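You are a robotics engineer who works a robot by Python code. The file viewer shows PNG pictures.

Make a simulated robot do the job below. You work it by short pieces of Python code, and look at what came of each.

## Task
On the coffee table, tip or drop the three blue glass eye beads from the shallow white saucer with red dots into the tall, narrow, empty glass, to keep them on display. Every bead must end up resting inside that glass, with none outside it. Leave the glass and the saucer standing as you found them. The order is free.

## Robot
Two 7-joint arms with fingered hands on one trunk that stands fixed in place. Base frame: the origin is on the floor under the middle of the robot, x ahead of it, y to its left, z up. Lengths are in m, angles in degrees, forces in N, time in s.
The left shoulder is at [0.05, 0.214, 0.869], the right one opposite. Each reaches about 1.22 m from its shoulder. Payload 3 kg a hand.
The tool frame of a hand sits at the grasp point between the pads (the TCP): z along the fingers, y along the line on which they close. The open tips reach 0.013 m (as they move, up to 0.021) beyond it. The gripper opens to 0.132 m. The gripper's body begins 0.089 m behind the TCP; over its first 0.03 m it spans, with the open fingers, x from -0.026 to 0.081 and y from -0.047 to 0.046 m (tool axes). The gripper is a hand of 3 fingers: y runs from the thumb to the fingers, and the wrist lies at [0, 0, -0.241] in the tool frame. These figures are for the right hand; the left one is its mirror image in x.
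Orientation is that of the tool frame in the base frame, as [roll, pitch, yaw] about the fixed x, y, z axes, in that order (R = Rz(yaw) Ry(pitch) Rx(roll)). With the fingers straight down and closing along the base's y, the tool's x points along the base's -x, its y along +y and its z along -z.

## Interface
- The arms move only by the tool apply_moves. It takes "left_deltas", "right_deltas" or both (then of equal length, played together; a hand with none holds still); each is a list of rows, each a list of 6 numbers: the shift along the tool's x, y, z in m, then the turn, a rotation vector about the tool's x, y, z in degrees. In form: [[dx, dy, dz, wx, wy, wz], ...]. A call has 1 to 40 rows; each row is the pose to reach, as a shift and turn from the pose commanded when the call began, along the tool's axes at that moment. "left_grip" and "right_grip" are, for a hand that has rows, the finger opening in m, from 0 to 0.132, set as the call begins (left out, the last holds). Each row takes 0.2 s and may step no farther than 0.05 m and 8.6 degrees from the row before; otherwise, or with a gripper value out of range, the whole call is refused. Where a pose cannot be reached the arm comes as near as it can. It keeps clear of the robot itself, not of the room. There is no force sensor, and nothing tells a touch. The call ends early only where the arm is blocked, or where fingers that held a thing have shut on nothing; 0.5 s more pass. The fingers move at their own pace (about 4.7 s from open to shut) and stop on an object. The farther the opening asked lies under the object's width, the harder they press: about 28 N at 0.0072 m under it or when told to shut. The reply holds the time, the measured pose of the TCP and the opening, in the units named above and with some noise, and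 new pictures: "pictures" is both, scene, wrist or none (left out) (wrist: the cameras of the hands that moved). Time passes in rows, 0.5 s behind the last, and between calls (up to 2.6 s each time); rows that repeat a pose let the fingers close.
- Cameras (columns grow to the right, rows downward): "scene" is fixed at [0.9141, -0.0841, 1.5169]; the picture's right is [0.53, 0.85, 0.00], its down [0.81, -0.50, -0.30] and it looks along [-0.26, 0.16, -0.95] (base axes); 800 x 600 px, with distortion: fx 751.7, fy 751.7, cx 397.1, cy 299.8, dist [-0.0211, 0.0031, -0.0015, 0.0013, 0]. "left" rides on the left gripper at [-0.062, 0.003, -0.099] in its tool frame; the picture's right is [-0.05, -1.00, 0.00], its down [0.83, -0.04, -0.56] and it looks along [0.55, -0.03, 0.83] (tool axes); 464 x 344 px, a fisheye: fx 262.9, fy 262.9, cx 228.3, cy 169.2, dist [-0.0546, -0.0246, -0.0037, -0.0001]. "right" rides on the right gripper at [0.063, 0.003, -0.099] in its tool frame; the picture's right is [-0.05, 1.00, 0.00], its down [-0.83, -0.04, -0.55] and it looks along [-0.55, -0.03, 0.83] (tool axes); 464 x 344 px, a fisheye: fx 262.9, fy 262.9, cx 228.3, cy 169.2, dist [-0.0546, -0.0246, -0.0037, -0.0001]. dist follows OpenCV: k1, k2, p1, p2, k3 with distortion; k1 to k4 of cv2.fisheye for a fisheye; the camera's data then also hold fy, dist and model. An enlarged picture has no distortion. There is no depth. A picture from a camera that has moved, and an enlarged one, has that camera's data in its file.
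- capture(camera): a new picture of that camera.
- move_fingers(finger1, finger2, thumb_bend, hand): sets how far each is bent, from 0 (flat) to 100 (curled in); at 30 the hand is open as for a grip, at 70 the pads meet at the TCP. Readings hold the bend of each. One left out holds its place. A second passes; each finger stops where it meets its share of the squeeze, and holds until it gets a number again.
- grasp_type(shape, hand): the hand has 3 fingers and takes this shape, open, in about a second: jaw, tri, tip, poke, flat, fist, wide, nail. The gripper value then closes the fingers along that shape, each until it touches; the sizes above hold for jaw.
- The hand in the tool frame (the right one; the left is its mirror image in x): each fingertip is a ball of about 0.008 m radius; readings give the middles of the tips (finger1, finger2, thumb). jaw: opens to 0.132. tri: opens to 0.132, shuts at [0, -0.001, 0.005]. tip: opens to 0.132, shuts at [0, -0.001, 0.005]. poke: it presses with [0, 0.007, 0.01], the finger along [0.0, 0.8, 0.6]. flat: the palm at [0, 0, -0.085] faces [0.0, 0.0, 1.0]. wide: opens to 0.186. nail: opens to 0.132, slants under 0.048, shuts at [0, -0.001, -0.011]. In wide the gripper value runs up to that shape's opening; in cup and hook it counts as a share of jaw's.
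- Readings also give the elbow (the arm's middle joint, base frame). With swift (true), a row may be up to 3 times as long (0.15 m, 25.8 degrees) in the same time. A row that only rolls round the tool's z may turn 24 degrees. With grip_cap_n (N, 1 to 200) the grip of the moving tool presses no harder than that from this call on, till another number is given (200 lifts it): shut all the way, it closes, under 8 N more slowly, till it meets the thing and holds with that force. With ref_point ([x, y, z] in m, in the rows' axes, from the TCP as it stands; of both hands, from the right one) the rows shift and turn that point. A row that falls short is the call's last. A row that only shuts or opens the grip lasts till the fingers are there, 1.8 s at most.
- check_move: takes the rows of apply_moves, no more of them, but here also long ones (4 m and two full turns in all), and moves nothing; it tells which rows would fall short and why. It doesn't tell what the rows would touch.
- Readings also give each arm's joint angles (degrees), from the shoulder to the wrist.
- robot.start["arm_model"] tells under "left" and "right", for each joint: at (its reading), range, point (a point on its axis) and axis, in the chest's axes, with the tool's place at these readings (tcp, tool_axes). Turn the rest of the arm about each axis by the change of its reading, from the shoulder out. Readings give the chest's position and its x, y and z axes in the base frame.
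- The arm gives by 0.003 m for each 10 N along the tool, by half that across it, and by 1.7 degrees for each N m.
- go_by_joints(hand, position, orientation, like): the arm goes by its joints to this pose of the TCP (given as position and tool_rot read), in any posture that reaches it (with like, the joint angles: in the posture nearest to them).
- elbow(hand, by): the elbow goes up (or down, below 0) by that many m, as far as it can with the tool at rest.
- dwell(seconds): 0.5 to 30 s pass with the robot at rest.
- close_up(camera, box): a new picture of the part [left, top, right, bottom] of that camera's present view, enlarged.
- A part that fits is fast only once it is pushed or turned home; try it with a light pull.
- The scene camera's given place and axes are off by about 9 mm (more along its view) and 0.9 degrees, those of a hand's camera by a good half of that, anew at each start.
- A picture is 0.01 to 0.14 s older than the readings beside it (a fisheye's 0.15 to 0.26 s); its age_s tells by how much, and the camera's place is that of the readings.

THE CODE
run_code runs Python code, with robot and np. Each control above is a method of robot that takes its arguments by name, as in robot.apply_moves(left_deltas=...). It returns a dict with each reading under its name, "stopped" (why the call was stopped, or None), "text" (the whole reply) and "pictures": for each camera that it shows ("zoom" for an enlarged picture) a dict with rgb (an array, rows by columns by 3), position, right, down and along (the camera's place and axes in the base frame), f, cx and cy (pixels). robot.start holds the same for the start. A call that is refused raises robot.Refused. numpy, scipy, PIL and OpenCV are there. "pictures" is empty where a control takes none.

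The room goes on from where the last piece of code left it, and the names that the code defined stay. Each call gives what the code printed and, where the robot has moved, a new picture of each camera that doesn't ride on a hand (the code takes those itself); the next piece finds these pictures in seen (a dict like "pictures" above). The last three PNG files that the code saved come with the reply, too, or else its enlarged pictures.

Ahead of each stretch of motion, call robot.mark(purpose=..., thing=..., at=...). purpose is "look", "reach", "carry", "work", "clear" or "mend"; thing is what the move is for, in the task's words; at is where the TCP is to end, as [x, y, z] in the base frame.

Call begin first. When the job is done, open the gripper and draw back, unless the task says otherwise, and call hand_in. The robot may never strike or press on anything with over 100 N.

Request:
begin()

```text
The code runs in /workdir/runs/start0.
time: 0.0
left_position: [0.6933, 0.3738, 0.8892]
left_tool_rot: [-179.9, -0.1, -177.5]
left_width: 0.1318
left_shape: jaw
left_bend: [30.0, 30.0, 30.0]
left_fingertips: [[-0.0118, 0.0738, 0.0044], [0.0123, 0.0736, 0.0048], [-0.0001, -0.0755, 0.0041]]
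left_joint angles: [14.0, 15.6, -0.1, 15.3, 0.1, 23.9, 78.6]
left_elbow: [0.4767, 0.3196, 1.2925]
right_position: [0.6775, -0.1948, 0.9715]
right_tool_rot: [180.0, -0.1, -177.3]
right_width: 0.1319
right_shape: jaw
right_bend: [30.0, 30.0, 30.0]
right_fingertips: [[0.011, 0.0745, 0.005], [-0.0119, 0.0742, 0.0054], [0.0007, -0.0752, 0.0042]]
right_joint angles: [-2.1, 12.6, 0.3, 15.8, -0.4, 26.3, -90.7]
right_elbow: [0.4463, -0.2025, 1.3526]
chest position: [0.0006, -0.0004, 0.9539]
chest axes: [[1.0, 0.0, 0.0], [0.0, 1.0, 0.0], [0.0, 0.0, 1.0]]
at 0 s; pictures: scene
```

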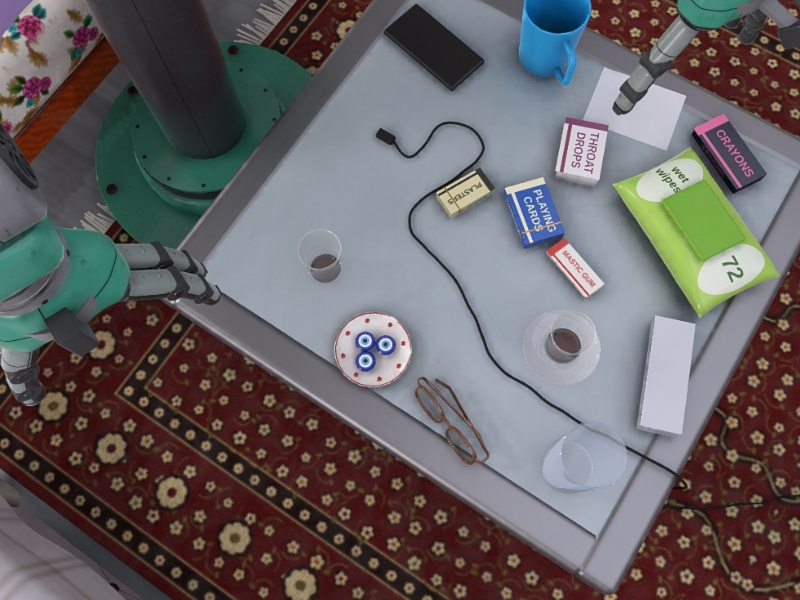

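```python
from PIL import Image
import json
print(robot.start.keys())
print(robot.start['text'])
print(json.dumps(robot.start['arm_model'],default=lambda x:x.tolist())[:6000])
def sv(p,n):
    Image.fromarray(p['rgb'].astype('uint8')).save(n)
r=robot.close_up(camera='scene',box=[310,290,440,410]); z1=r['pictures']['zoom']; sv(z1,'z1.png')
r=robot.close_up(camera='scene',box=[510,390,670,530]); z2=r['pictures']['zoom']; sv(z2,'z2.png')
r=robot.capture(camera='right'); R0=r['pictures']['right']; sv(R0,'r0.png')
print({k:v for k,v in z1.items() if k!='rgb'},z1['rgb'].shape)
print({k:v for k,v in R0.items() if k!='rgb'})
```

```text
dict_keys(['stopped', 'text', 'time', 'left_position', 'left_tool_rot', 'left_width', 'left_shape', 'left_bend', 'left_fingertips', 'left_joint angles', 'left_elbow', 'right_position', 'right_tool_rot', 'right_width', 'right_shape', 'right_bend', 'right_fingertips', 'right_joint angles', 'right_elbow', 'chest position', 'chest axes', 'pictures', 'arm_model'])
time: 0.0
left_position: [0.6933, 0.3738, 0.8892]
left_tool_rot: [-179.9, -0.1, -177.5]
left_width: 0.1318
left_shape: jaw
left_bend: [30.0, 30.0, 30.0]
left_fingertips: [[-0.0118, 0.0738, 0.0044], [0.0123, 0.0736, 0.0048], [-0.0001, -0.0755, 0.0041]]
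left_joint angles: [14.0, 15.6, -0.1, 15.3, 0.1, 23.9, 78.6]
left_elbow: [0.4767, 0.3196, 1.2925]
right_position: [0.6775, -0.1948, 0.9715]
right_tool_rot: [180.0, -0.1, -177.3]
right_width: 0.1319
right_shape: jaw
right_bend: [30.0, 30.0, 30.0]
right_fingertips: [[0.011, 0.0745, 0.005], [-0.0119, 0.0742, 0.0054], [0.0007, -0.0752, 0.0042]]
right_joint angles: [-2.1, 12.6, 0.3, 15.8, -0.4, 26.3, -90.7]
right_elbow: [0.4463, -0.2025, 1.3526]
chest position: [0.0006, -0.0004, 0.9539]
chest axes: [[1.0, 0.0, 0.0], [0.0, 1.0, 0.0], [0.0, 0.0, 1.0]]
{"left": {"at": [14.02, 15.64, -0.09, 15.34, 0.13, 23.91, 78.62], "range": [[-141.0, 141.0], [-24.0, 37.0], [-36.0, 36.0], [-17.0, 37.0], [-164.0, 164.0], [-39.0, 39.0], [-172.0, 172.0]], "point": [[0.05, 0.2137, -0.085], [0.108, 0.2282, 0.1377], [0.2153, 0.2549, 0.2412], [0.4795, 0.32, 0.3407], [0.5493, 0.3373, 0.3169], [0.6939, 0.3731, 0.1763], [0.6939, 0.3731, 0.1163]], "axis": [[0.0, 0.0, 1.0], [-0.7267, 2.9107, 0.0], [-1.3257, -0.331, 1.4605], [-0.9599, 3.8831, 0.0087], [-0.9217, -0.2285, 0.3135], [-0.7219, 2.9118, 0.0002], [0.0001, 0.0, 1.0]], "slides": [false, false, false, false, false, false, false], "tcp": [0.6939, 0.3732, -0.0651], "tool_axes": [[-0.999, -0.0444, 0.0001], [-0.0444, 0.999, 0.0], [-0.0001, 0.0, -1.0]]}, "right": {"at": [-2.11, 12.58, 0.25, 15.84, -0.41, 26.31, -90.69], "range": [[-141.0, 141.0], [-24.0, 37.0], [-36.0, 36.0], [-17.0, 37.0], [-164.0, 164.0], [-39.0, 39.0], [-172.0, 172.0]], "point": [[0.05, -0.2138, -0.085], [0.0987, -0.212, 0.1425], [0.1914, -0.2089, 0.2623], [0.445, -0.2019, 0.4001], [0.5193, -0.1995, 0.3855], [0.6772, -0.1943, 0.259], [0.6772, -0.1943, 0.199]], "axis": [[0.0, 0.0, -1.0], [-0.1102, 2.998, 0.0], [1.5806, 0.0581, -1.2241], [-0.1252, 3.9979, 0.0281], [0.9808, 0.0321, -0.1925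], [-0.098, 2.9984, 0.0001], [-0.0003, 0.0, -1.0]], "slides": [false, false, false, false, false, false, false], "tcp": [0.6771, -0.1943, 0.0177], "tool_axes": [[-0.999, -0.0447, 0.0003], [-0.0447, 0.999, 0.0], [-0.0003, 0.0, -1.0]]}}
{'position': array([ 0.9141, -0.0841,  1.5169]), 'right': array([0.5262, 0.8504, 0.    ]), 'down': array([ 0.8102, -0.5013, -0.3037]), 'along': array([-0.2582,  0.1598, -0.9528]), 'f': 3761.2, 'cx': 510.9, 'cy': 48.9, 'age_s': 0.094} (602, 800, 3)
{'position': array([ 0.6143, -0.1939,  1.0707]), 'right': array([7.7e-03, 1.0e+00, 3.0e-04]), 'down': array([ 0.8315, -0.0066,  0.5555]), 'along': array([ 0.5555, -0.004 , -0.8315]), 'f': 262.9, 'cx': 228.3, 'cy': 169.2, 'fy': 262.9, 'dist': array([-0.0546, -0.0246, -0.0037, -0.0001]), 'model': 'fisheye', 'age_s': 0.196}
at 0 s; pictures: z1.png, z2.png, r0.png
```

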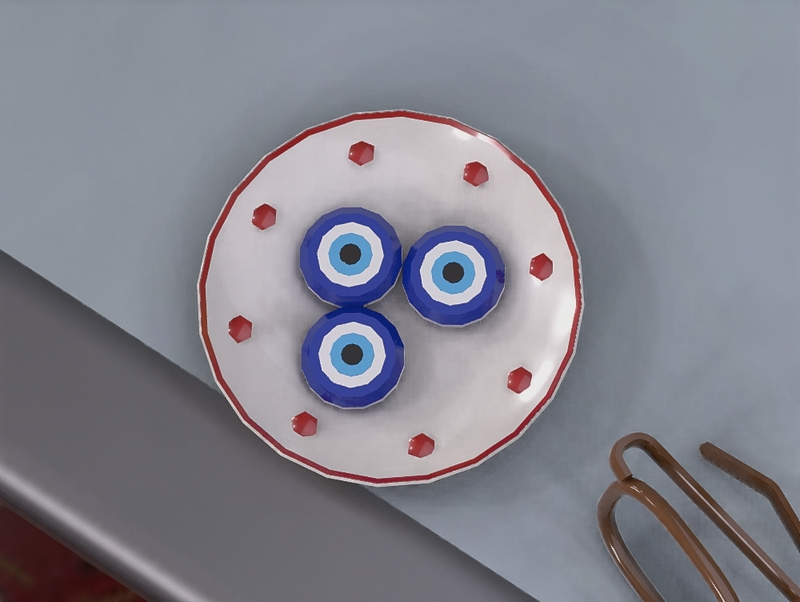

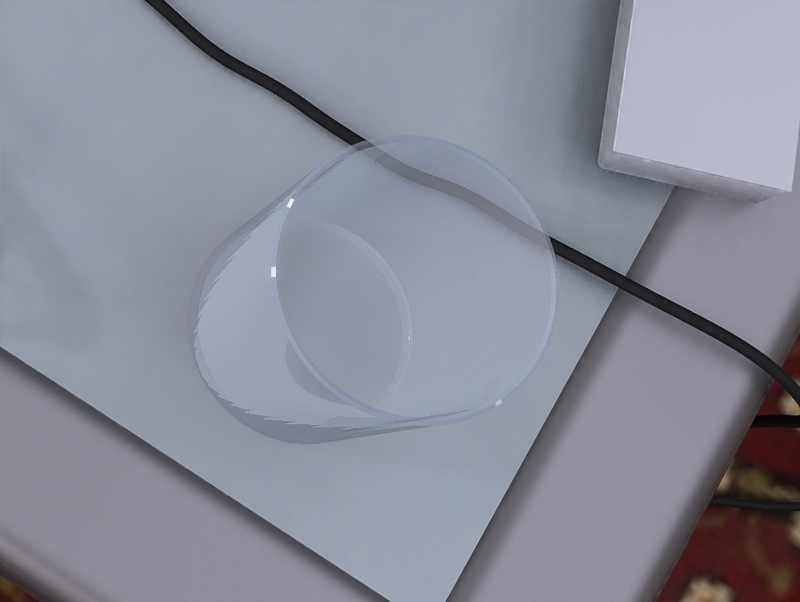

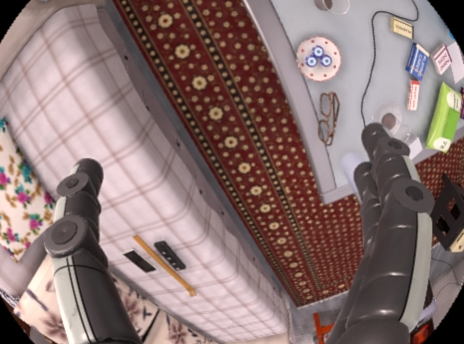

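```python
r=robot.capture(camera='left'); L0=r['pictures']['left']; 
Image.fromarray(L0['rgb']).resize((1392,1032),Image.LANCZOS).save('l0.png')
r=robot.close_up(camera='right',box=[280,20,360,100]); zr=r['pictures']['zoom']; sv(zr,'zr.png')
r=robot.close_up(camera='right',box=[300,120,400,220]); zr2=r['pictures']['zoom']; sv(zr2,'zr2.png')
for p in (L0,zr,zr2,z2): print({k:v for k,v in p.items() if k!='rgb'},p['rgb'].shape)
S0=robot.start['pictures']['scene'];print({k:v for k,v in S0.items() if k!='rgb'})
```

```text
{'position': array([0.7564, 0.3801, 0.9889]), 'right': array([ 9.780e-02, -9.952e-01,  6.000e-04]), 'down': array([-0.8273, -0.0811,  0.556 ]), 'along': array([-0.5532, -0.0548, -0.8312]), 'f': 262.9, 'cx': 228.3, 'cy': 169.2, 'fy': 262.9, 'dist': array([-0.0546, -0.0246, -0.0037, -0.0001]), 'model': 'fisheye', 'age_s': 0.196} (344, 464, 3)
{'position': array([ 0.6143, -0.1939,  1.0707]), 'right': array([7.7e-03, 1.0e+00, 3.0e-04]), 'down': array([ 0.8315, -0.0066,  0.5555]), 'along': array([ 0.5555, -0.004 , -0.8315]), 'f': 955.3, 'cx': -187.1, 'cy': 726.5, 'age_s': 0.196} (464, 464, 3)
{'position': array([ 0.6143, -0.1939,  1.0707]), 'right': array([7.7e-03, 1.0e+00, 3.0e-04]), 'down': array([ 0.8315, -0.0066,  0.5555]), 'along': array([ 0.5555, -0.004 , -0.8315]), 'f': 867.2, 'cx': -243.7, 'cy': 228.3, 'age_s': 0.196} (464, 464, 3)
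{'position': array([ 0.9141, -0.0841,  1.5169]), 'right': array([0.5262, 0.8504, 0.    ]), 'down': array([ 0.8102, -0.5013, -0.3037]), 'along': array([-0.2582,  0.1598, -0.9528]), 'f': 3201.8, 'cx': -424.2, 'cy': -384.8, 'age_s': 0.094} (602, 800, 3)
{'position': array([ 0.9141, -0.0841,  1.5169]), 'right': array([0.5262, 0.8504, 0.    ]), 'down': array([ 0.8102, -0.5013, -0.3037]), 'along': array([-0.2582,  0.1598, -0.9528]), 'f': 751.7, 'cx': 397.1, 'cy': 299.8, 'fy': 751.7, 'dist': array([-0.0211,  0.0031, -0.0015,  0.0013,  0.    ]), 'model': 'radial', 'age_s': 0.094}
at 0 s; pictures: l0.png, zr.png, zr2.png
```

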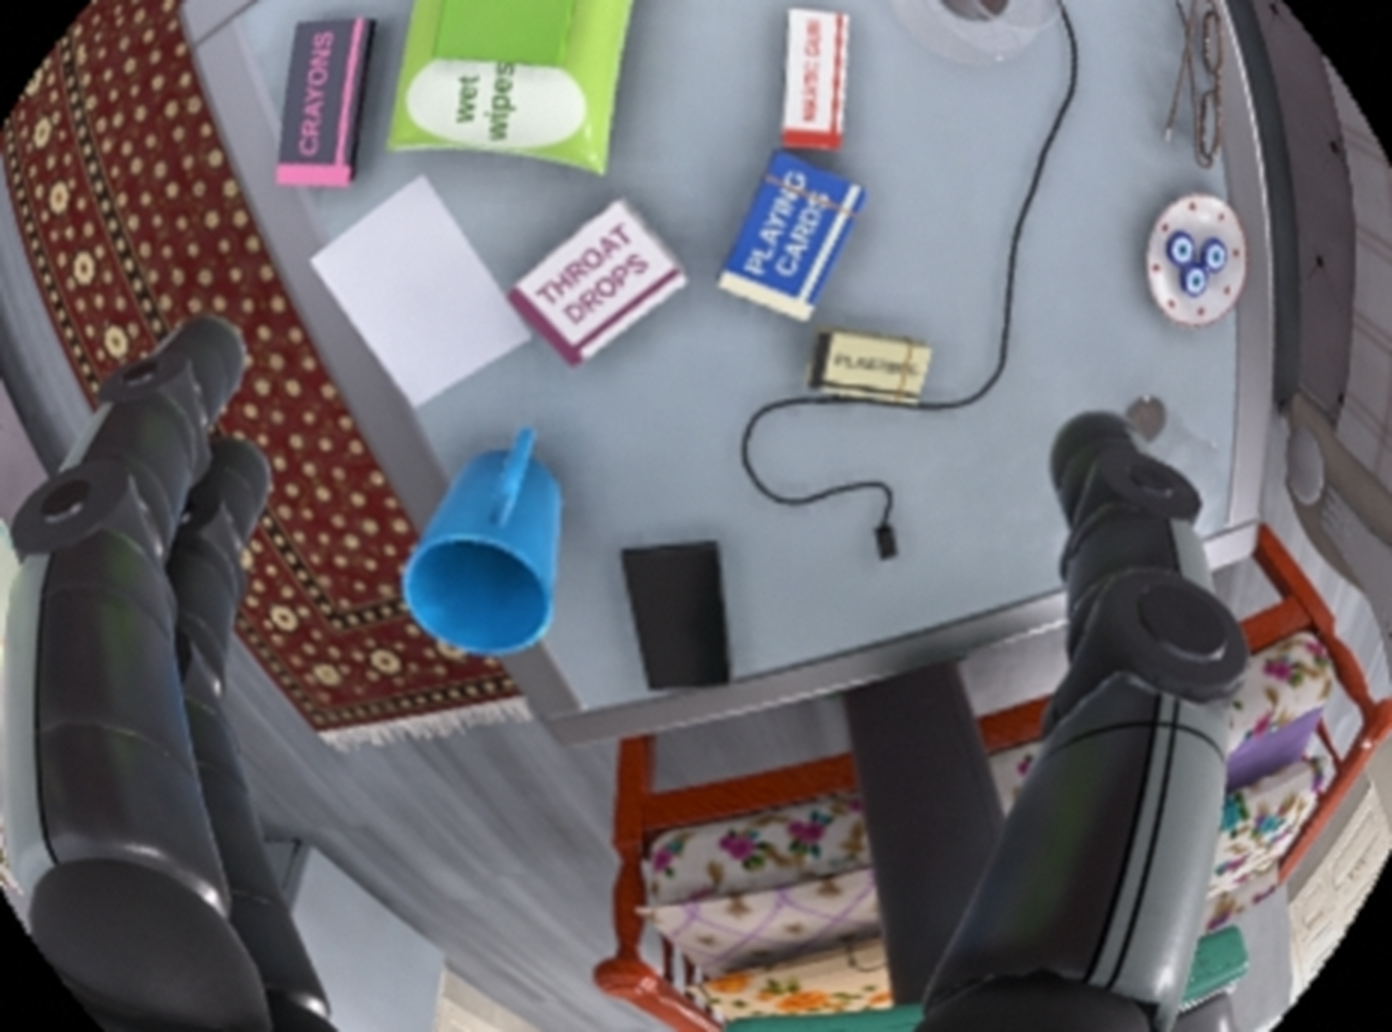

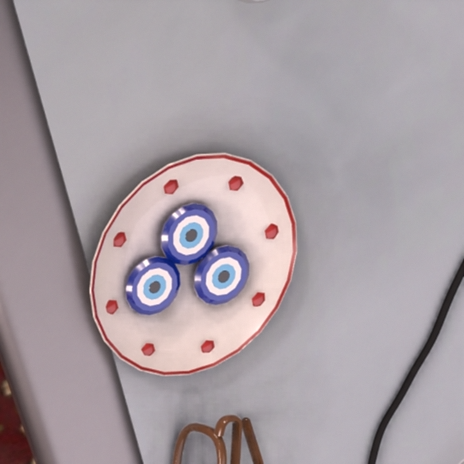

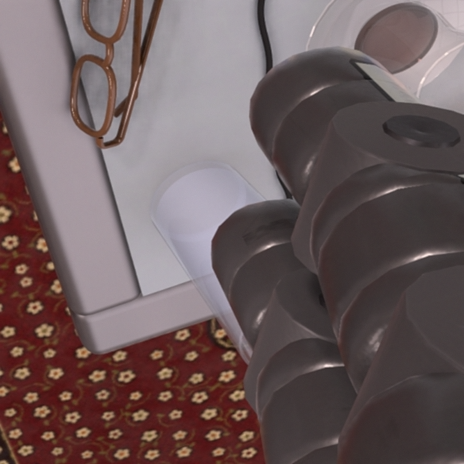

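```python
r=robot.close_up(camera='left',box=[370,55,430,115]); zl=r['pictures']['zoom']; sv(zl,'zl.png')
print({k:v for k,v in zl.items() if k!='rgb'},zl['rgb'].shape)
import cv2
def ray(p,u,v):
    f=p['f'];fy=p.get('fy',f)
    if p.get('model')=='fisheye':
        K=np.array([[f,0,p['cx']],[0,fy,p['cy']],[0,0,1]])
        x,y=cv2.fisheye.undistortPoints(np.array([[[u,v]]],float),K,np.array(p['dist']))[0,0]
    elif p.get('model')=='radial':
        K=np.array([[f,0,p['cx']],[0,fy,p['cy']],[0,0,1]])
        x,y=cv2.undistortPoints(np.array([[[u,v]]],float),K,np.array(p['dist']))[0,0]
    else: x,y=(u-p['cx'])/f,(v-p['cy'])/fy
    d=x*np.array(p['right'])+y*np.array(p['down'])+np.array(p['along'])
    return np.array(p['position']),d/np.linalg.norm(d)
def tri(*obs):
    A=np.zeros((3,3));b=np.zeros(3);rs=[ray(*o) for o in obs]
    for o,d in rs:
        M=np.eye(3)-np.outer(d,d);A+=M;b+=M@o
    X=np.linalg.solve(A,b)
    return X,[np.linalg.norm(np.cross(X-o,d)) for o,d in rs]
def onz(p,u,v,z):
    o,d=ray(p,u,v);return o+d*(z-o[2])/d[2]
def proj(p,X):
    X=np.atleast_2d(X)-p['position'];c=np.stack([X@p['right'],X@p['down'],X@p['along']],1)
    f=p['f'];fy=p.get('fy',f);K=np.array([[f,0,p['cx']],[0,fy,p['cy']],[0,0,1]])
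    if p.get('model')=='fisheye':
        return cv2.fisheye.projectPoints(c[None],np.zeros(3),np.zeros(3),K,np.array(p['dist']))[0][0]
    if p.get('model')=='radial':
        return cv2.projectPoints(c,np.zeros(3),np.zeros(3),K,np.array(p['dist']))[0][:,0]
    return np.stack([c[:,0]/c[:,2]*f+p['cx'],c[:,1]/c[:,2]*fy+p['cy']],1)
np.set_printoptions(precision=4,suppress=True)
for a,b in [((350,254),(190,235)),((453,272),(223,277)),((352,354),(154,287))]:
    print(tri((z1,*a),(zr,*b)))
```

```text
{'position': array([0.7564, 0.3801, 0.9889]), 'right': array([ 9.780e-02, -9.952e-01,  6.000e-04]), 'down': array([-0.8273, -0.0811,  0.556 ]), 'along': array([-0.5532, -0.0548, -0.8312]), 'f': 784.0, 'cx': -490.9, 'cy': 595.9, 'age_s': 0.196} (464, 464, 3)
(array([0.6749, 0.0085, 0.5166]), [np.float64(0.007938569285901068), np.float64(0.007938569285901196)])
(array([0.6947, 0.0296, 0.5186]), [np.float64(0.008039025154095327), np.float64(0.008039025154095243)])
(array([ 0.6995, -0.006 ,  0.519 ]), [np.float64(0.008070362632672157), np.float64(0.008070362632672164)])
at 0 s; pictures: zl.png
```

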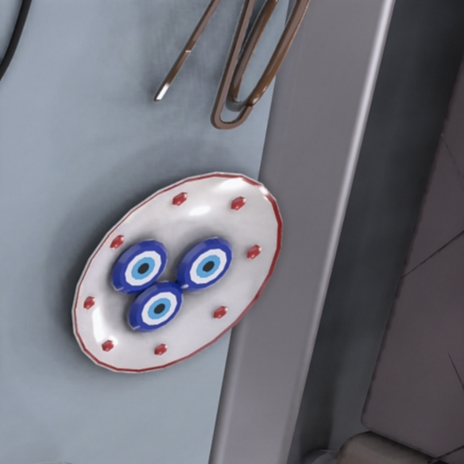

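```python
obs=[((350,254),(190,235),(159,308)),((453,272),(223,277),(143,268)),((352,354),(154,287),(208,266))]
for a,b,c in obs:
    print(tri((z1,*a),(zr,*b),(zl,*c)),tri((zr,*b),(zl,*c)),tri((z1,*a),(zl,*c)),sep='\n');print()
for z in (0.46,0.48,0.5):
    print(z,[np.linalg.norm(onz(z1,*a,z)-onz(z1,*b,z)) for a,b in [((198,300),(584,295)),((300,257),(403,257))]])
r=robot.close_up(camera='scene',box=[340,320,410,380]); sv(r['pictures']['zoom'],'a.png')
r=robot.close_up(camera='left',box=[380,65,420,105]); zl2=r['pictures']['zoom'];Image.fromarray(zl2['rgb']).resize((928,928),Image.LANCZOS).save('b.png')
r=robot.close_up(camera='right',box=[294,35,342,83]); zr3=r['pictures']['zoom'];Image.fromarray(zr3['rgb']).resize((928,928),Image.LANCZOS).save('c.png')
```

```text
(array([0.6778, 0.0049, 0.5296]), [np.float64(0.00974836062120663), np.float64(0.0075048444559332175), np.float64(0.004345417711134491)])
(array([ 0.6795, -0.0013,  0.5241]), [np.float64(0.00130168657207252), np.float64(0.0013016865720724285)])
(array([0.6802, 0.0127, 0.5428]), [np.float64(0.0036541383374523247), np.float64(0.003654138337452181)])

(array([0.6972, 0.026 , 0.5303]), [np.float64(0.00979794314450508), np.float64(0.007523305795767589), np.float64(0.0043534347769595035)])
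(array([0.6993, 0.0199, 0.5246]), [np.float64(0.0012422169305300035), np.float64(0.0012422169305301113)])
(array([0.6991, 0.0335, 0.5438]), [np.float64(0.0036863182080921057), np.float64(0.003686318208091694)])

(array([ 0.7018, -0.0089,  0.5304]), [np.float64(0.009662128895038079), np.float64(0.007634304995021523), np.float64(0.004173435531822037)])
(array([ 0.7038, -0.0153,  0.5248]), [np.float64(0.0012623474437010323), np.float64(0.0012623474437010106)])
(array([ 0.7037, -0.0009,  0.5433]), [np.float64(0.0033919784782680488), np.float64(0.0033919784782677474)])

0.46 [np.float64(0.11148986785817866), np.float64(0.02985143021236093)]
0.48 [np.float64(0.10938011541503032), np.float64(0.029286543653322908)]
0.5 [np.float64(0.10727036297188185), np.float64(0.028721657094284946)]
at 0 s; pictures: a.png, b.png, c.png
```

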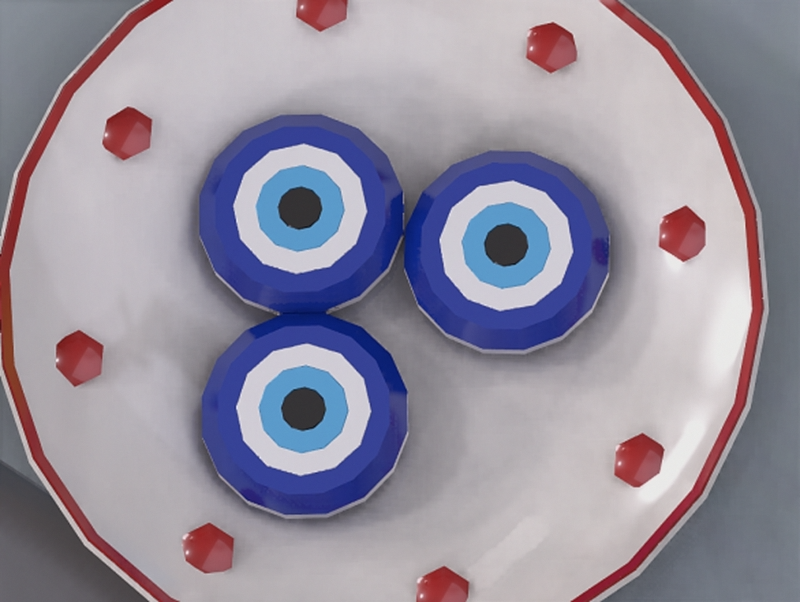

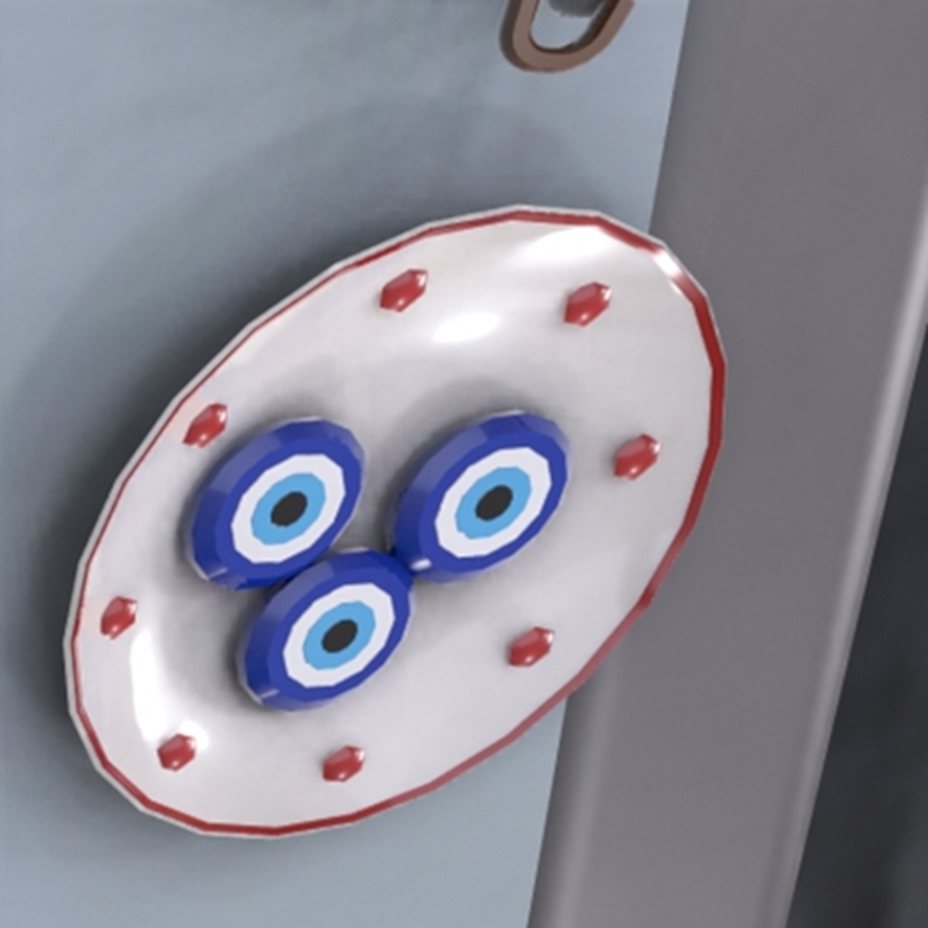

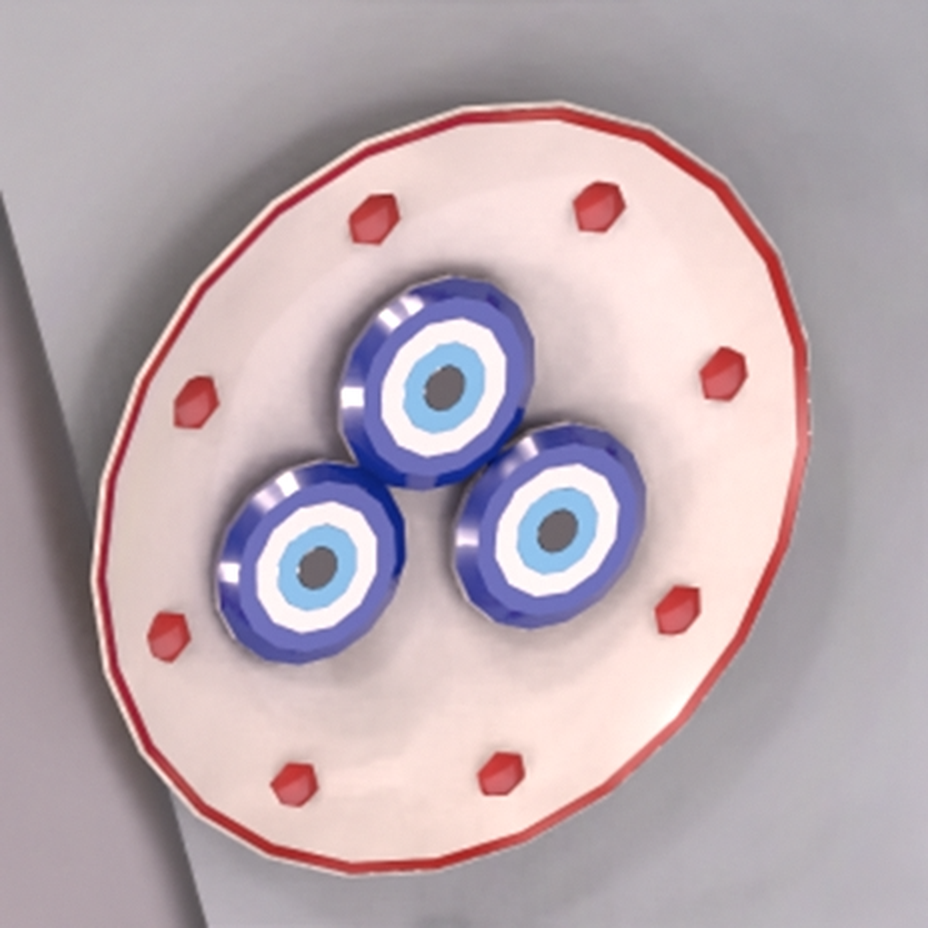

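```python
from scipy.spatial.transform import Rotation as Rot
from scipy.optimize import least_squares
def fitcirc(P):
    A=np.c_[2*P[:,0],2*P[:,1],np.ones(len(P))];b=(P[:,:2]**2).sum(1)
    s=np.linalg.lstsq(A,b,rcond=None)[0];return s[:2],np.sqrt(s[2]+s[0]**2+s[1]**2)
base=[(190,320),(205,390),(250,432),(305,444),(412,335),(395,270),(350,232),(305,222),(215,252)]
rim=[(273,272),(290,203),(340,152),(400,135),(470,149),(525,193),(556,285),(540,358),(499,403),(430,423),(360,409),(300,358)]
print(fitcirc(np.array([onz(z2,*q,0.512) for q in base])))
for z in (0.6,0.62,0.64,0.65,0.66,0.68):
    print(z,fitcirc(np.array([onz(z2,*q,z) for q in rim])))
r=robot.close_up(camera='scene',box=[530,410,640,505]); z3=r['pictures']['zoom']
im=z3['rgb'].astype(float); im=np.clip((im-im.mean((0,1)))*3+128,0,255).astype('uint8'); Image.fromarray(im).save('a.png')
r=robot.close_up(camera='scene',box=[270,200,380,310]); sv(r['pictures']['zoom'],'b.png')
r=robot.close_up(camera='scene',box=[500,290,720,450]); sv(r['pictures']['zoom'],'c.png')
```

```text
(array([0.9556, 0.1525]), np.float64(0.034490329239242924))
0.6 (array([0.9568, 0.1678]), np.float64(0.040129183836816705))
0.62 (array([0.9559, 0.1623]), np.float64(0.039253860817140634))
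0.64 (array([0.9549, 0.1568]), np.float64(0.038378537797466965))
0.65 (array([0.9545, 0.1541]), np.float64(0.03794087628763055))
0.66 (array([0.954 , 0.1513]), np.float64(0.03750321477780138))
0.68 (array([0.9531, 0.1458]), np.float64(0.03662789175814425))
at 0 s; pictures: a.png, b.png, c.png
```

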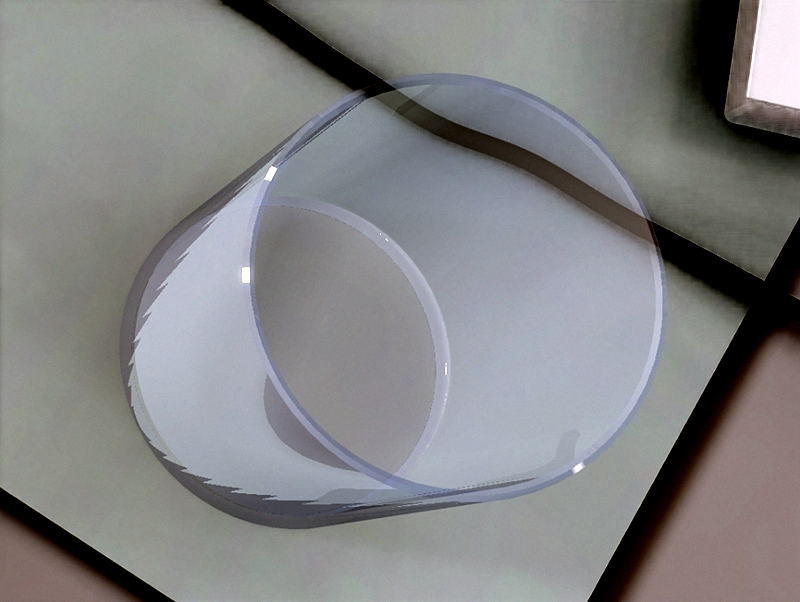

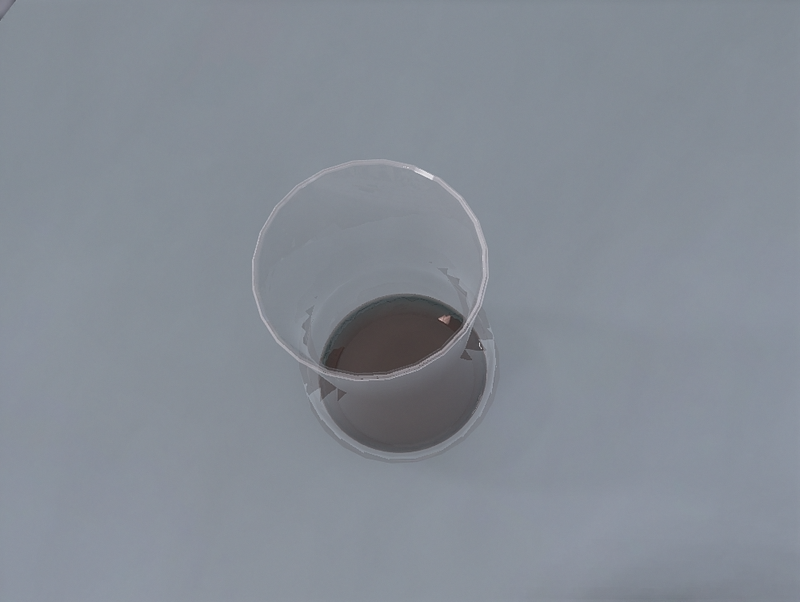

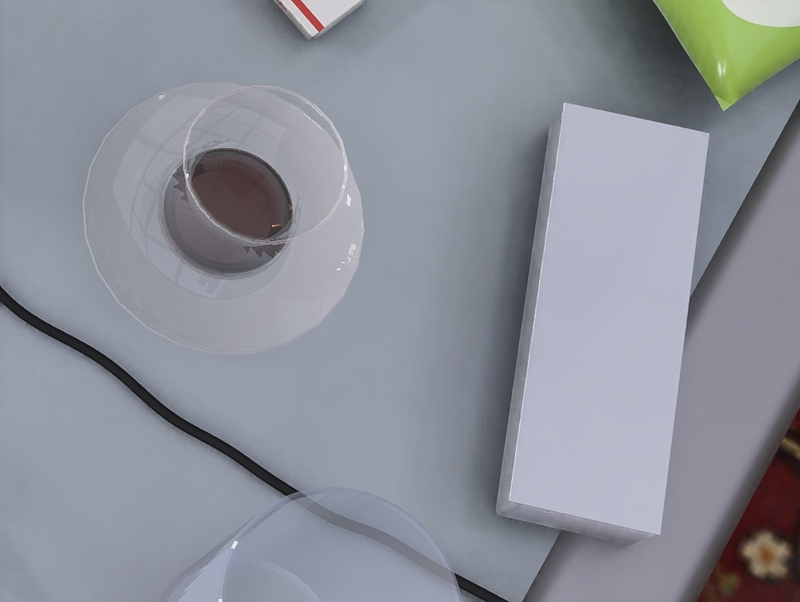

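```python
def ortho(p,z,x0,x1,y0,y1,res):
    xs=np.arange(x0,x1,res);ys=np.arange(y0,y1,res)
    Xg,Yg=np.meshgrid(xs,ys,indexing='ij')  # rows: x down, cols: y right
    P=np.stack([Xg.ravel(),Yg.ravel(),np.full(Xg.size,z)],1)
    uv=proj(p,P).reshape(Xg.shape+(2,)).astype('float32')
    return cv2.remap(p['rgb'],uv[...,0],uv[...,1],cv2.INTER_CUBIC)
def tiles(cam,boxes): return [robot.close_up(camera=cam,box=b)['pictures']['zoom'] for b in boxes]
TS=tiles('scene',[[380,80,700,320],[500,80,800,330],[300,280,700,580]])
TL=tiles('left',[[80,0,240,140],[220,0,360,140],[330,0,440,140],[190,100,340,240]])
TR=tiles('right',[[290,20,370,150],[370,0,464,100],[370,60,464,160]])
ext=(0.35,1.05,-0.1,0.7,0.0007)
OS=[ortho(p,0.52,*ext) for p in TS];OL=[ortho(p,0.52,*ext) for p in TL];OR=[ortho(p,0.52,*ext) for p in TR]
def comb(O):
    o=np.zeros_like(O[0])
    for a in O:
        m=cv2.erode((a.sum(2)>0).astype('uint8'),np.ones((7,7)))>0;o[m]=a[m]
    return o
Image.fromarray(comb(OS)).save('a.png');Image.fromarray(comb(OL)).save('b.png');Image.fromarray(comb(OR)).save('c.png')
def Rm(rpy): return Rot.from_euler('xyz',rpy,degrees=True)
def delta(p0,R0_,p,R):
    return list(R0_.inv().apply(np.array(p)-p0))+list((R0_.inv()*R).as_rotvec(degrees=True))
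for h in ('left','right'):
    p0=np.array(robot.start[h+'_position']);Ra=Rm(robot.start[h+'_tool_rot'])
    rows=[delta(p0,Ra,p,Ra) for p in ([0.69,0,0.65],[0.69,0,0.52],[0.69,0,0.65],[0.96,0.14,0.72],[0.96,0.14,0.64])]
    print(h,robot.check_move(**{h+'_deltas':rows})['text'])
```

```text
left left hand would fall short: row 4, 5 (row 4: the arm can't take that pose from this posture; short by 0.126 m and 0.0 degrees; no clear posture reaches the last pose from here; it does with the tool turned by [1.0, -30.0, 0.0] degrees about the base axes)
left fingertips at the last pose, as now bent (base frame): [[0.97, 0.214, 0.634], [0.946, 0.213, 0.634], [0.964, 0.065, 0.635]]
right right hand would fall short: row 4, 5 (row 4: the arm can't take that pose from this posture; short by 0.174 m and 0.0 degrees; no clear posture reaches the last pose from here)
right fingertips at the last pose, as now bent (base frame): [[0.946, 0.213, 0.635], [0.97, 0.214, 0.635], [0.964, 0.065, 0.636]]
at 0 s; pictures: scene, a.png, b.png, c.png
```

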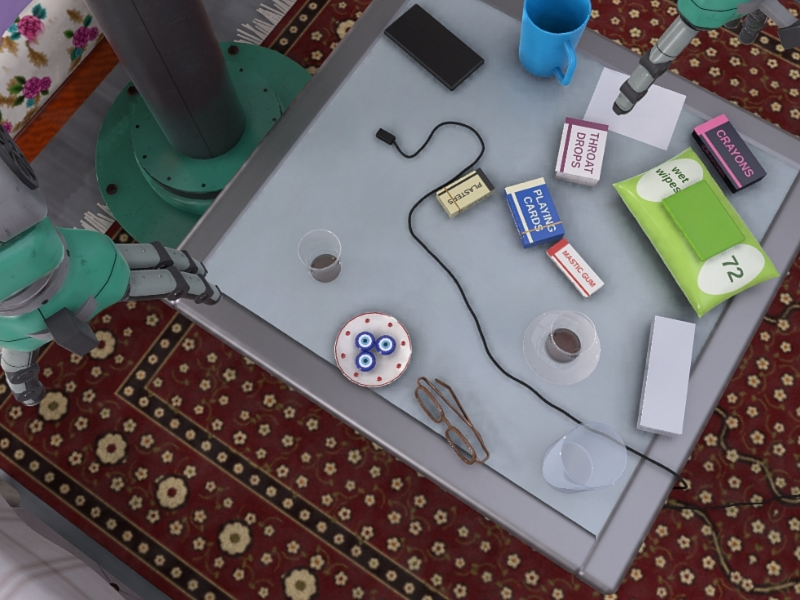

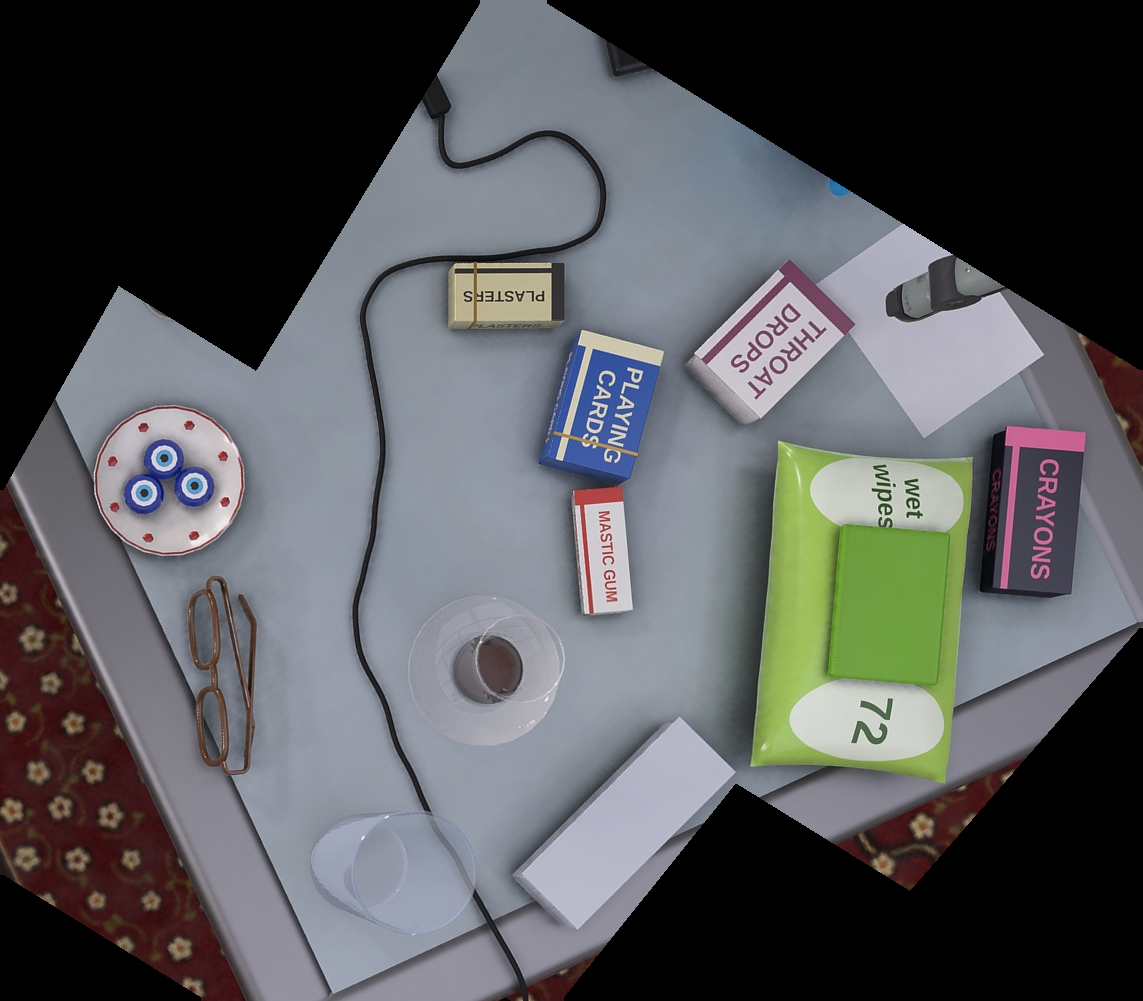

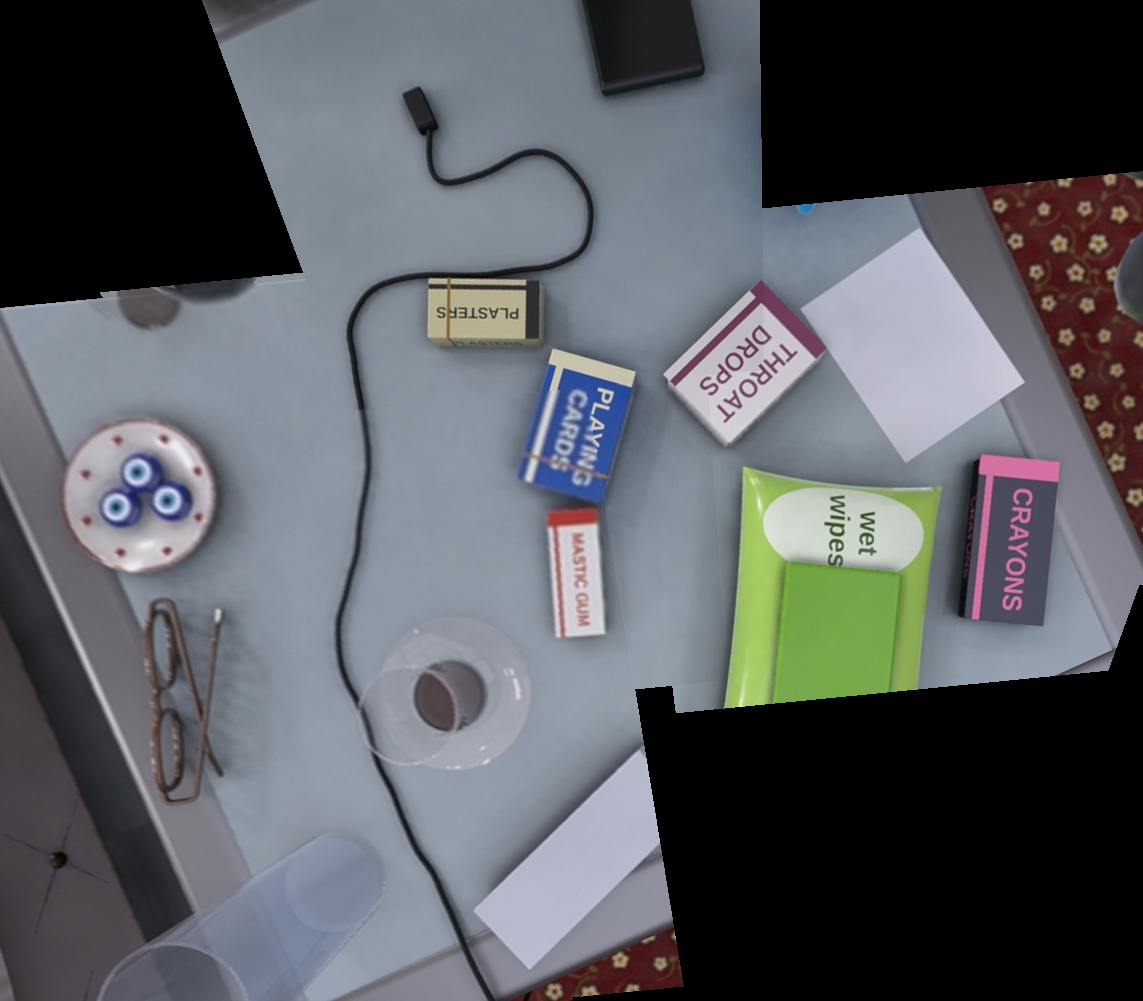

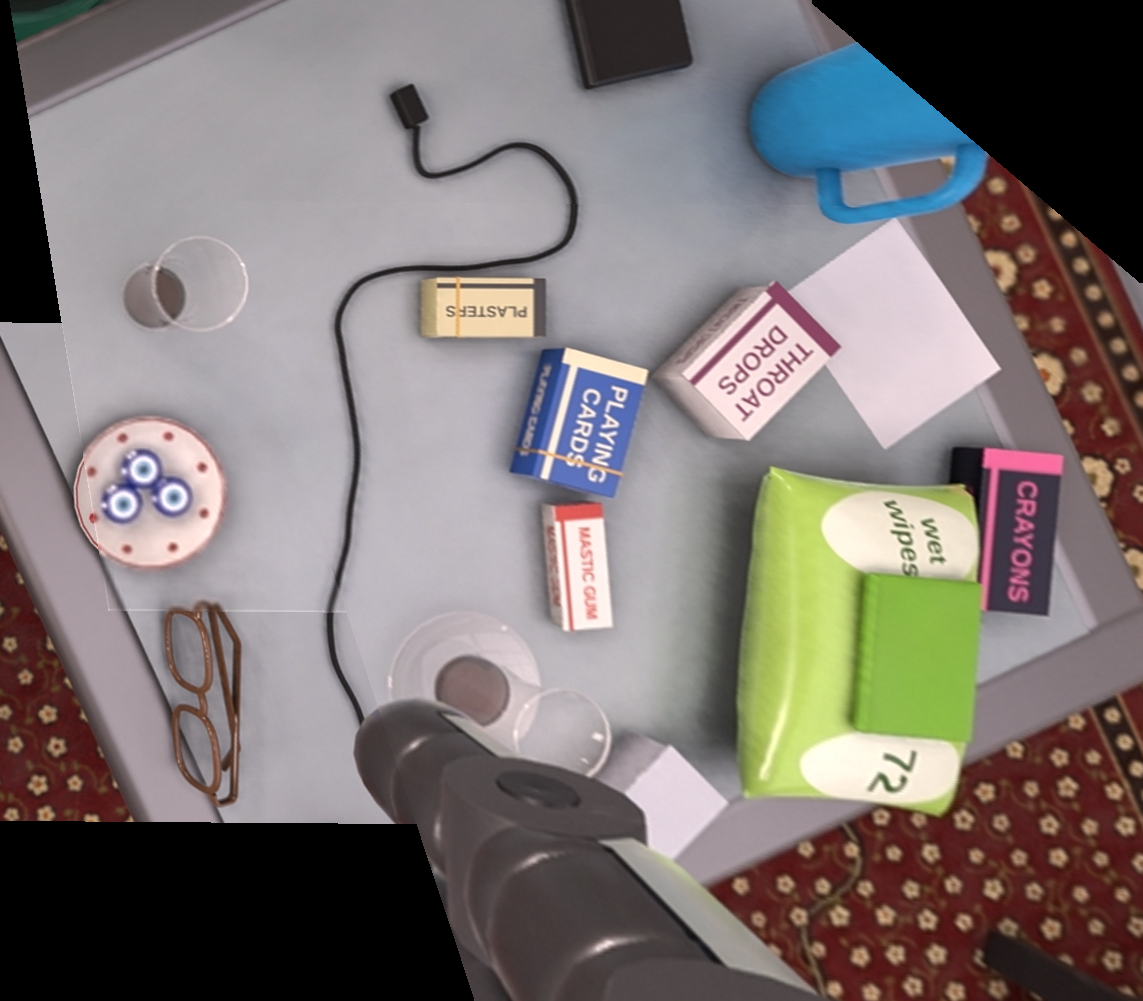

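```python
def blobs(p,kind):
    im=p['rgb'].astype(float);R_,G_,B_=im[...,0],im[...,1],im[...,2]
    if kind=='red': m=(R_-G_>55)&(R_-B_>45)
    else: m=(B_-R_>45)&(G_-R_>35)
    m=m.astype('uint8');out=[]
    cs,_=cv2.findContours(m,cv2.RETR_LIST if kind=='red' else cv2.RETR_EXTERNAL,cv2.CHAIN_APPROX_NONE)
    for c in cs:
        a=cv2.contourArea(c)
        if a<30: continue
        if a/cv2.contourArea(cv2.convexHull(c))<0.85: continue
        M=cv2.moments(c);out.append((M['m10']/M['m00'],M['m01']/M['m00'],a))
    return out
for p in (z1,zl2,zr3):
    for k in ('red','cyan'):
        print(k,[(np.round(onz(p,u,v,0.524)[:2],3).tolist(),int(a)) for u,v,a in blobs(p,k)])
sift=cv2.SIFT_create(contrastThreshold=0.03)
def feats(T,O,ext=ext,z=0.52):
    out=[]
    for p,o in zip(T,O):
        m=cv2.erode((o.sum(2)>0).astype('uint8'),np.ones((21,21)))
        k,d=sift.detectAndCompute(cv2.cvtColor(o,cv2.COLOR_RGB2GRAY),m)
        if d is None: continue
        for kk,dd in zip(k,d):
            X=np.array([ext[0]+kk.pt[1]*ext[4],ext[2]+kk.pt[0]*ext[4],z])
            if kk.size<14: out.append((X,dd,p,proj(p,X)[0]))
    return out
FS,FL,FR=feats(TS,OS),feats(TL,OL),feats(TR,OR)
def match(F1,F2,rad=0.04):
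    X2=np.array([f[0] for f in F2]);D2=np.array([f[1] for f in F2]);out={}
    for i,f in enumerate(F1):
        idx=np.where(np.linalg.norm(X2-f[0],axis=1)<rad)[0]
        if len(idx)<2: continue
        d=np.linalg.norm(D2[idx]-f[1],axis=1);o=np.argsort(d)
        oth=[d[j] for j in o[1:] if np.linalg.norm(X2[idx[j]]-X2[idx[o[0]]])>0.002]
        if d[o[0]]<170 and (not oth or d[o[0]]<0.65*oth[0]): out[i]=idx[o[0]]
    return out
mL,mR=match(FS,FL),match(FS,FR)
print(len(FS),len(mL),len(mR),len(set(mL)&set(mR)))
p0=np.array(robot.start['left_position']);Ra=Rm(robot.start['left_tool_rot'])
for t in (25,30,35,40,45):
    print(t,robot.check_move(left_deltas=[delta(p0,Ra,[0.69,0,0.53],Ra),delta(p0,Ra,[0.97,0.135,0.68],Rot.from_euler('y',-t,degrees=True)*Rm([180,0,180]))])['text'][:200])
```

```text
red [([0.727, 0.003], 397), ([0.706, -0.02], 396), ([0.726, 0.035], 399), ([0.674, -0.022], 394), ([0.702, 0.057], 394), ([0.65, -0.0], 395), ([0.67, 0.055], 397), ([0.649, 0.032], 392)]
cyan [([0.696, 0.0], 1371), ([0.691, 0.035], 1341), ([0.672, 0.014], 1323)]
red [([0.659, -0.015], 197), ([0.658, 0.017], 182), ([0.682, -0.038], 225), ([0.68, 0.04], 200), ([0.714, -0.037], 269), ([0.712, 0.041], 231), ([0.736, -0.013], 280), ([0.735, 0.019], 259)]
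cyan [([0.681, -0.002], 802), ([0.7, 0.019], 883), ([0.705, -0.016], 881)]
red [([0.734, -0.012], 393), ([0.732, 0.02], 404), ([0.712, -0.036], 398), ([0.709, 0.041], 445), ([0.68, -0.037], 437), ([0.677, 0.04], 487), ([0.656, -0.015], 484), ([0.655, 0.017], 504), ([0.692, 0.003], 97890), ([0.692, 0.004], 104020)]
cyan [([0.702, -0.015], 1107), ([0.698, 0.02], 1133), ([0.678, -0.001], 1212)]
1728 475 253 162
25 every row is in reach
left fingertips at the last pose, as now bent (base frame): [[0.984, 0.209, 0.68], [0.962, 0.209, 0.67], [0.973, 0.06, 0.676]]
30 every row is in reach
left fingertips at the last pose, as now bent (base frame): [[0.984, 0.209, 0.681], [0.963, 0.209, 0.669], [0.973, 0.06, 0.676]]
35 every row is in reach
left fingertips at the last pose, as now bent (base frame): [[0.984, 0.209, 0.682], [0.964, 0.209, 0.669], [0.973, 0.06, 0.676]]
40 every row is in reach
left fingertips at the last pose, as now bent (base frame): [[0.983, 0.209, 0.683], [0.965, 0.209, 0.668], [0.974, 0.06, 0.676]]
45 every row is in reach
left fingertips at the last pose, as now bent (base frame): [[0.983, 0.209, 0.685], [0.966, 0.209, 0.668], [0.974, 0.06, 0.676]]
at 0 s; pictures: scene
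```

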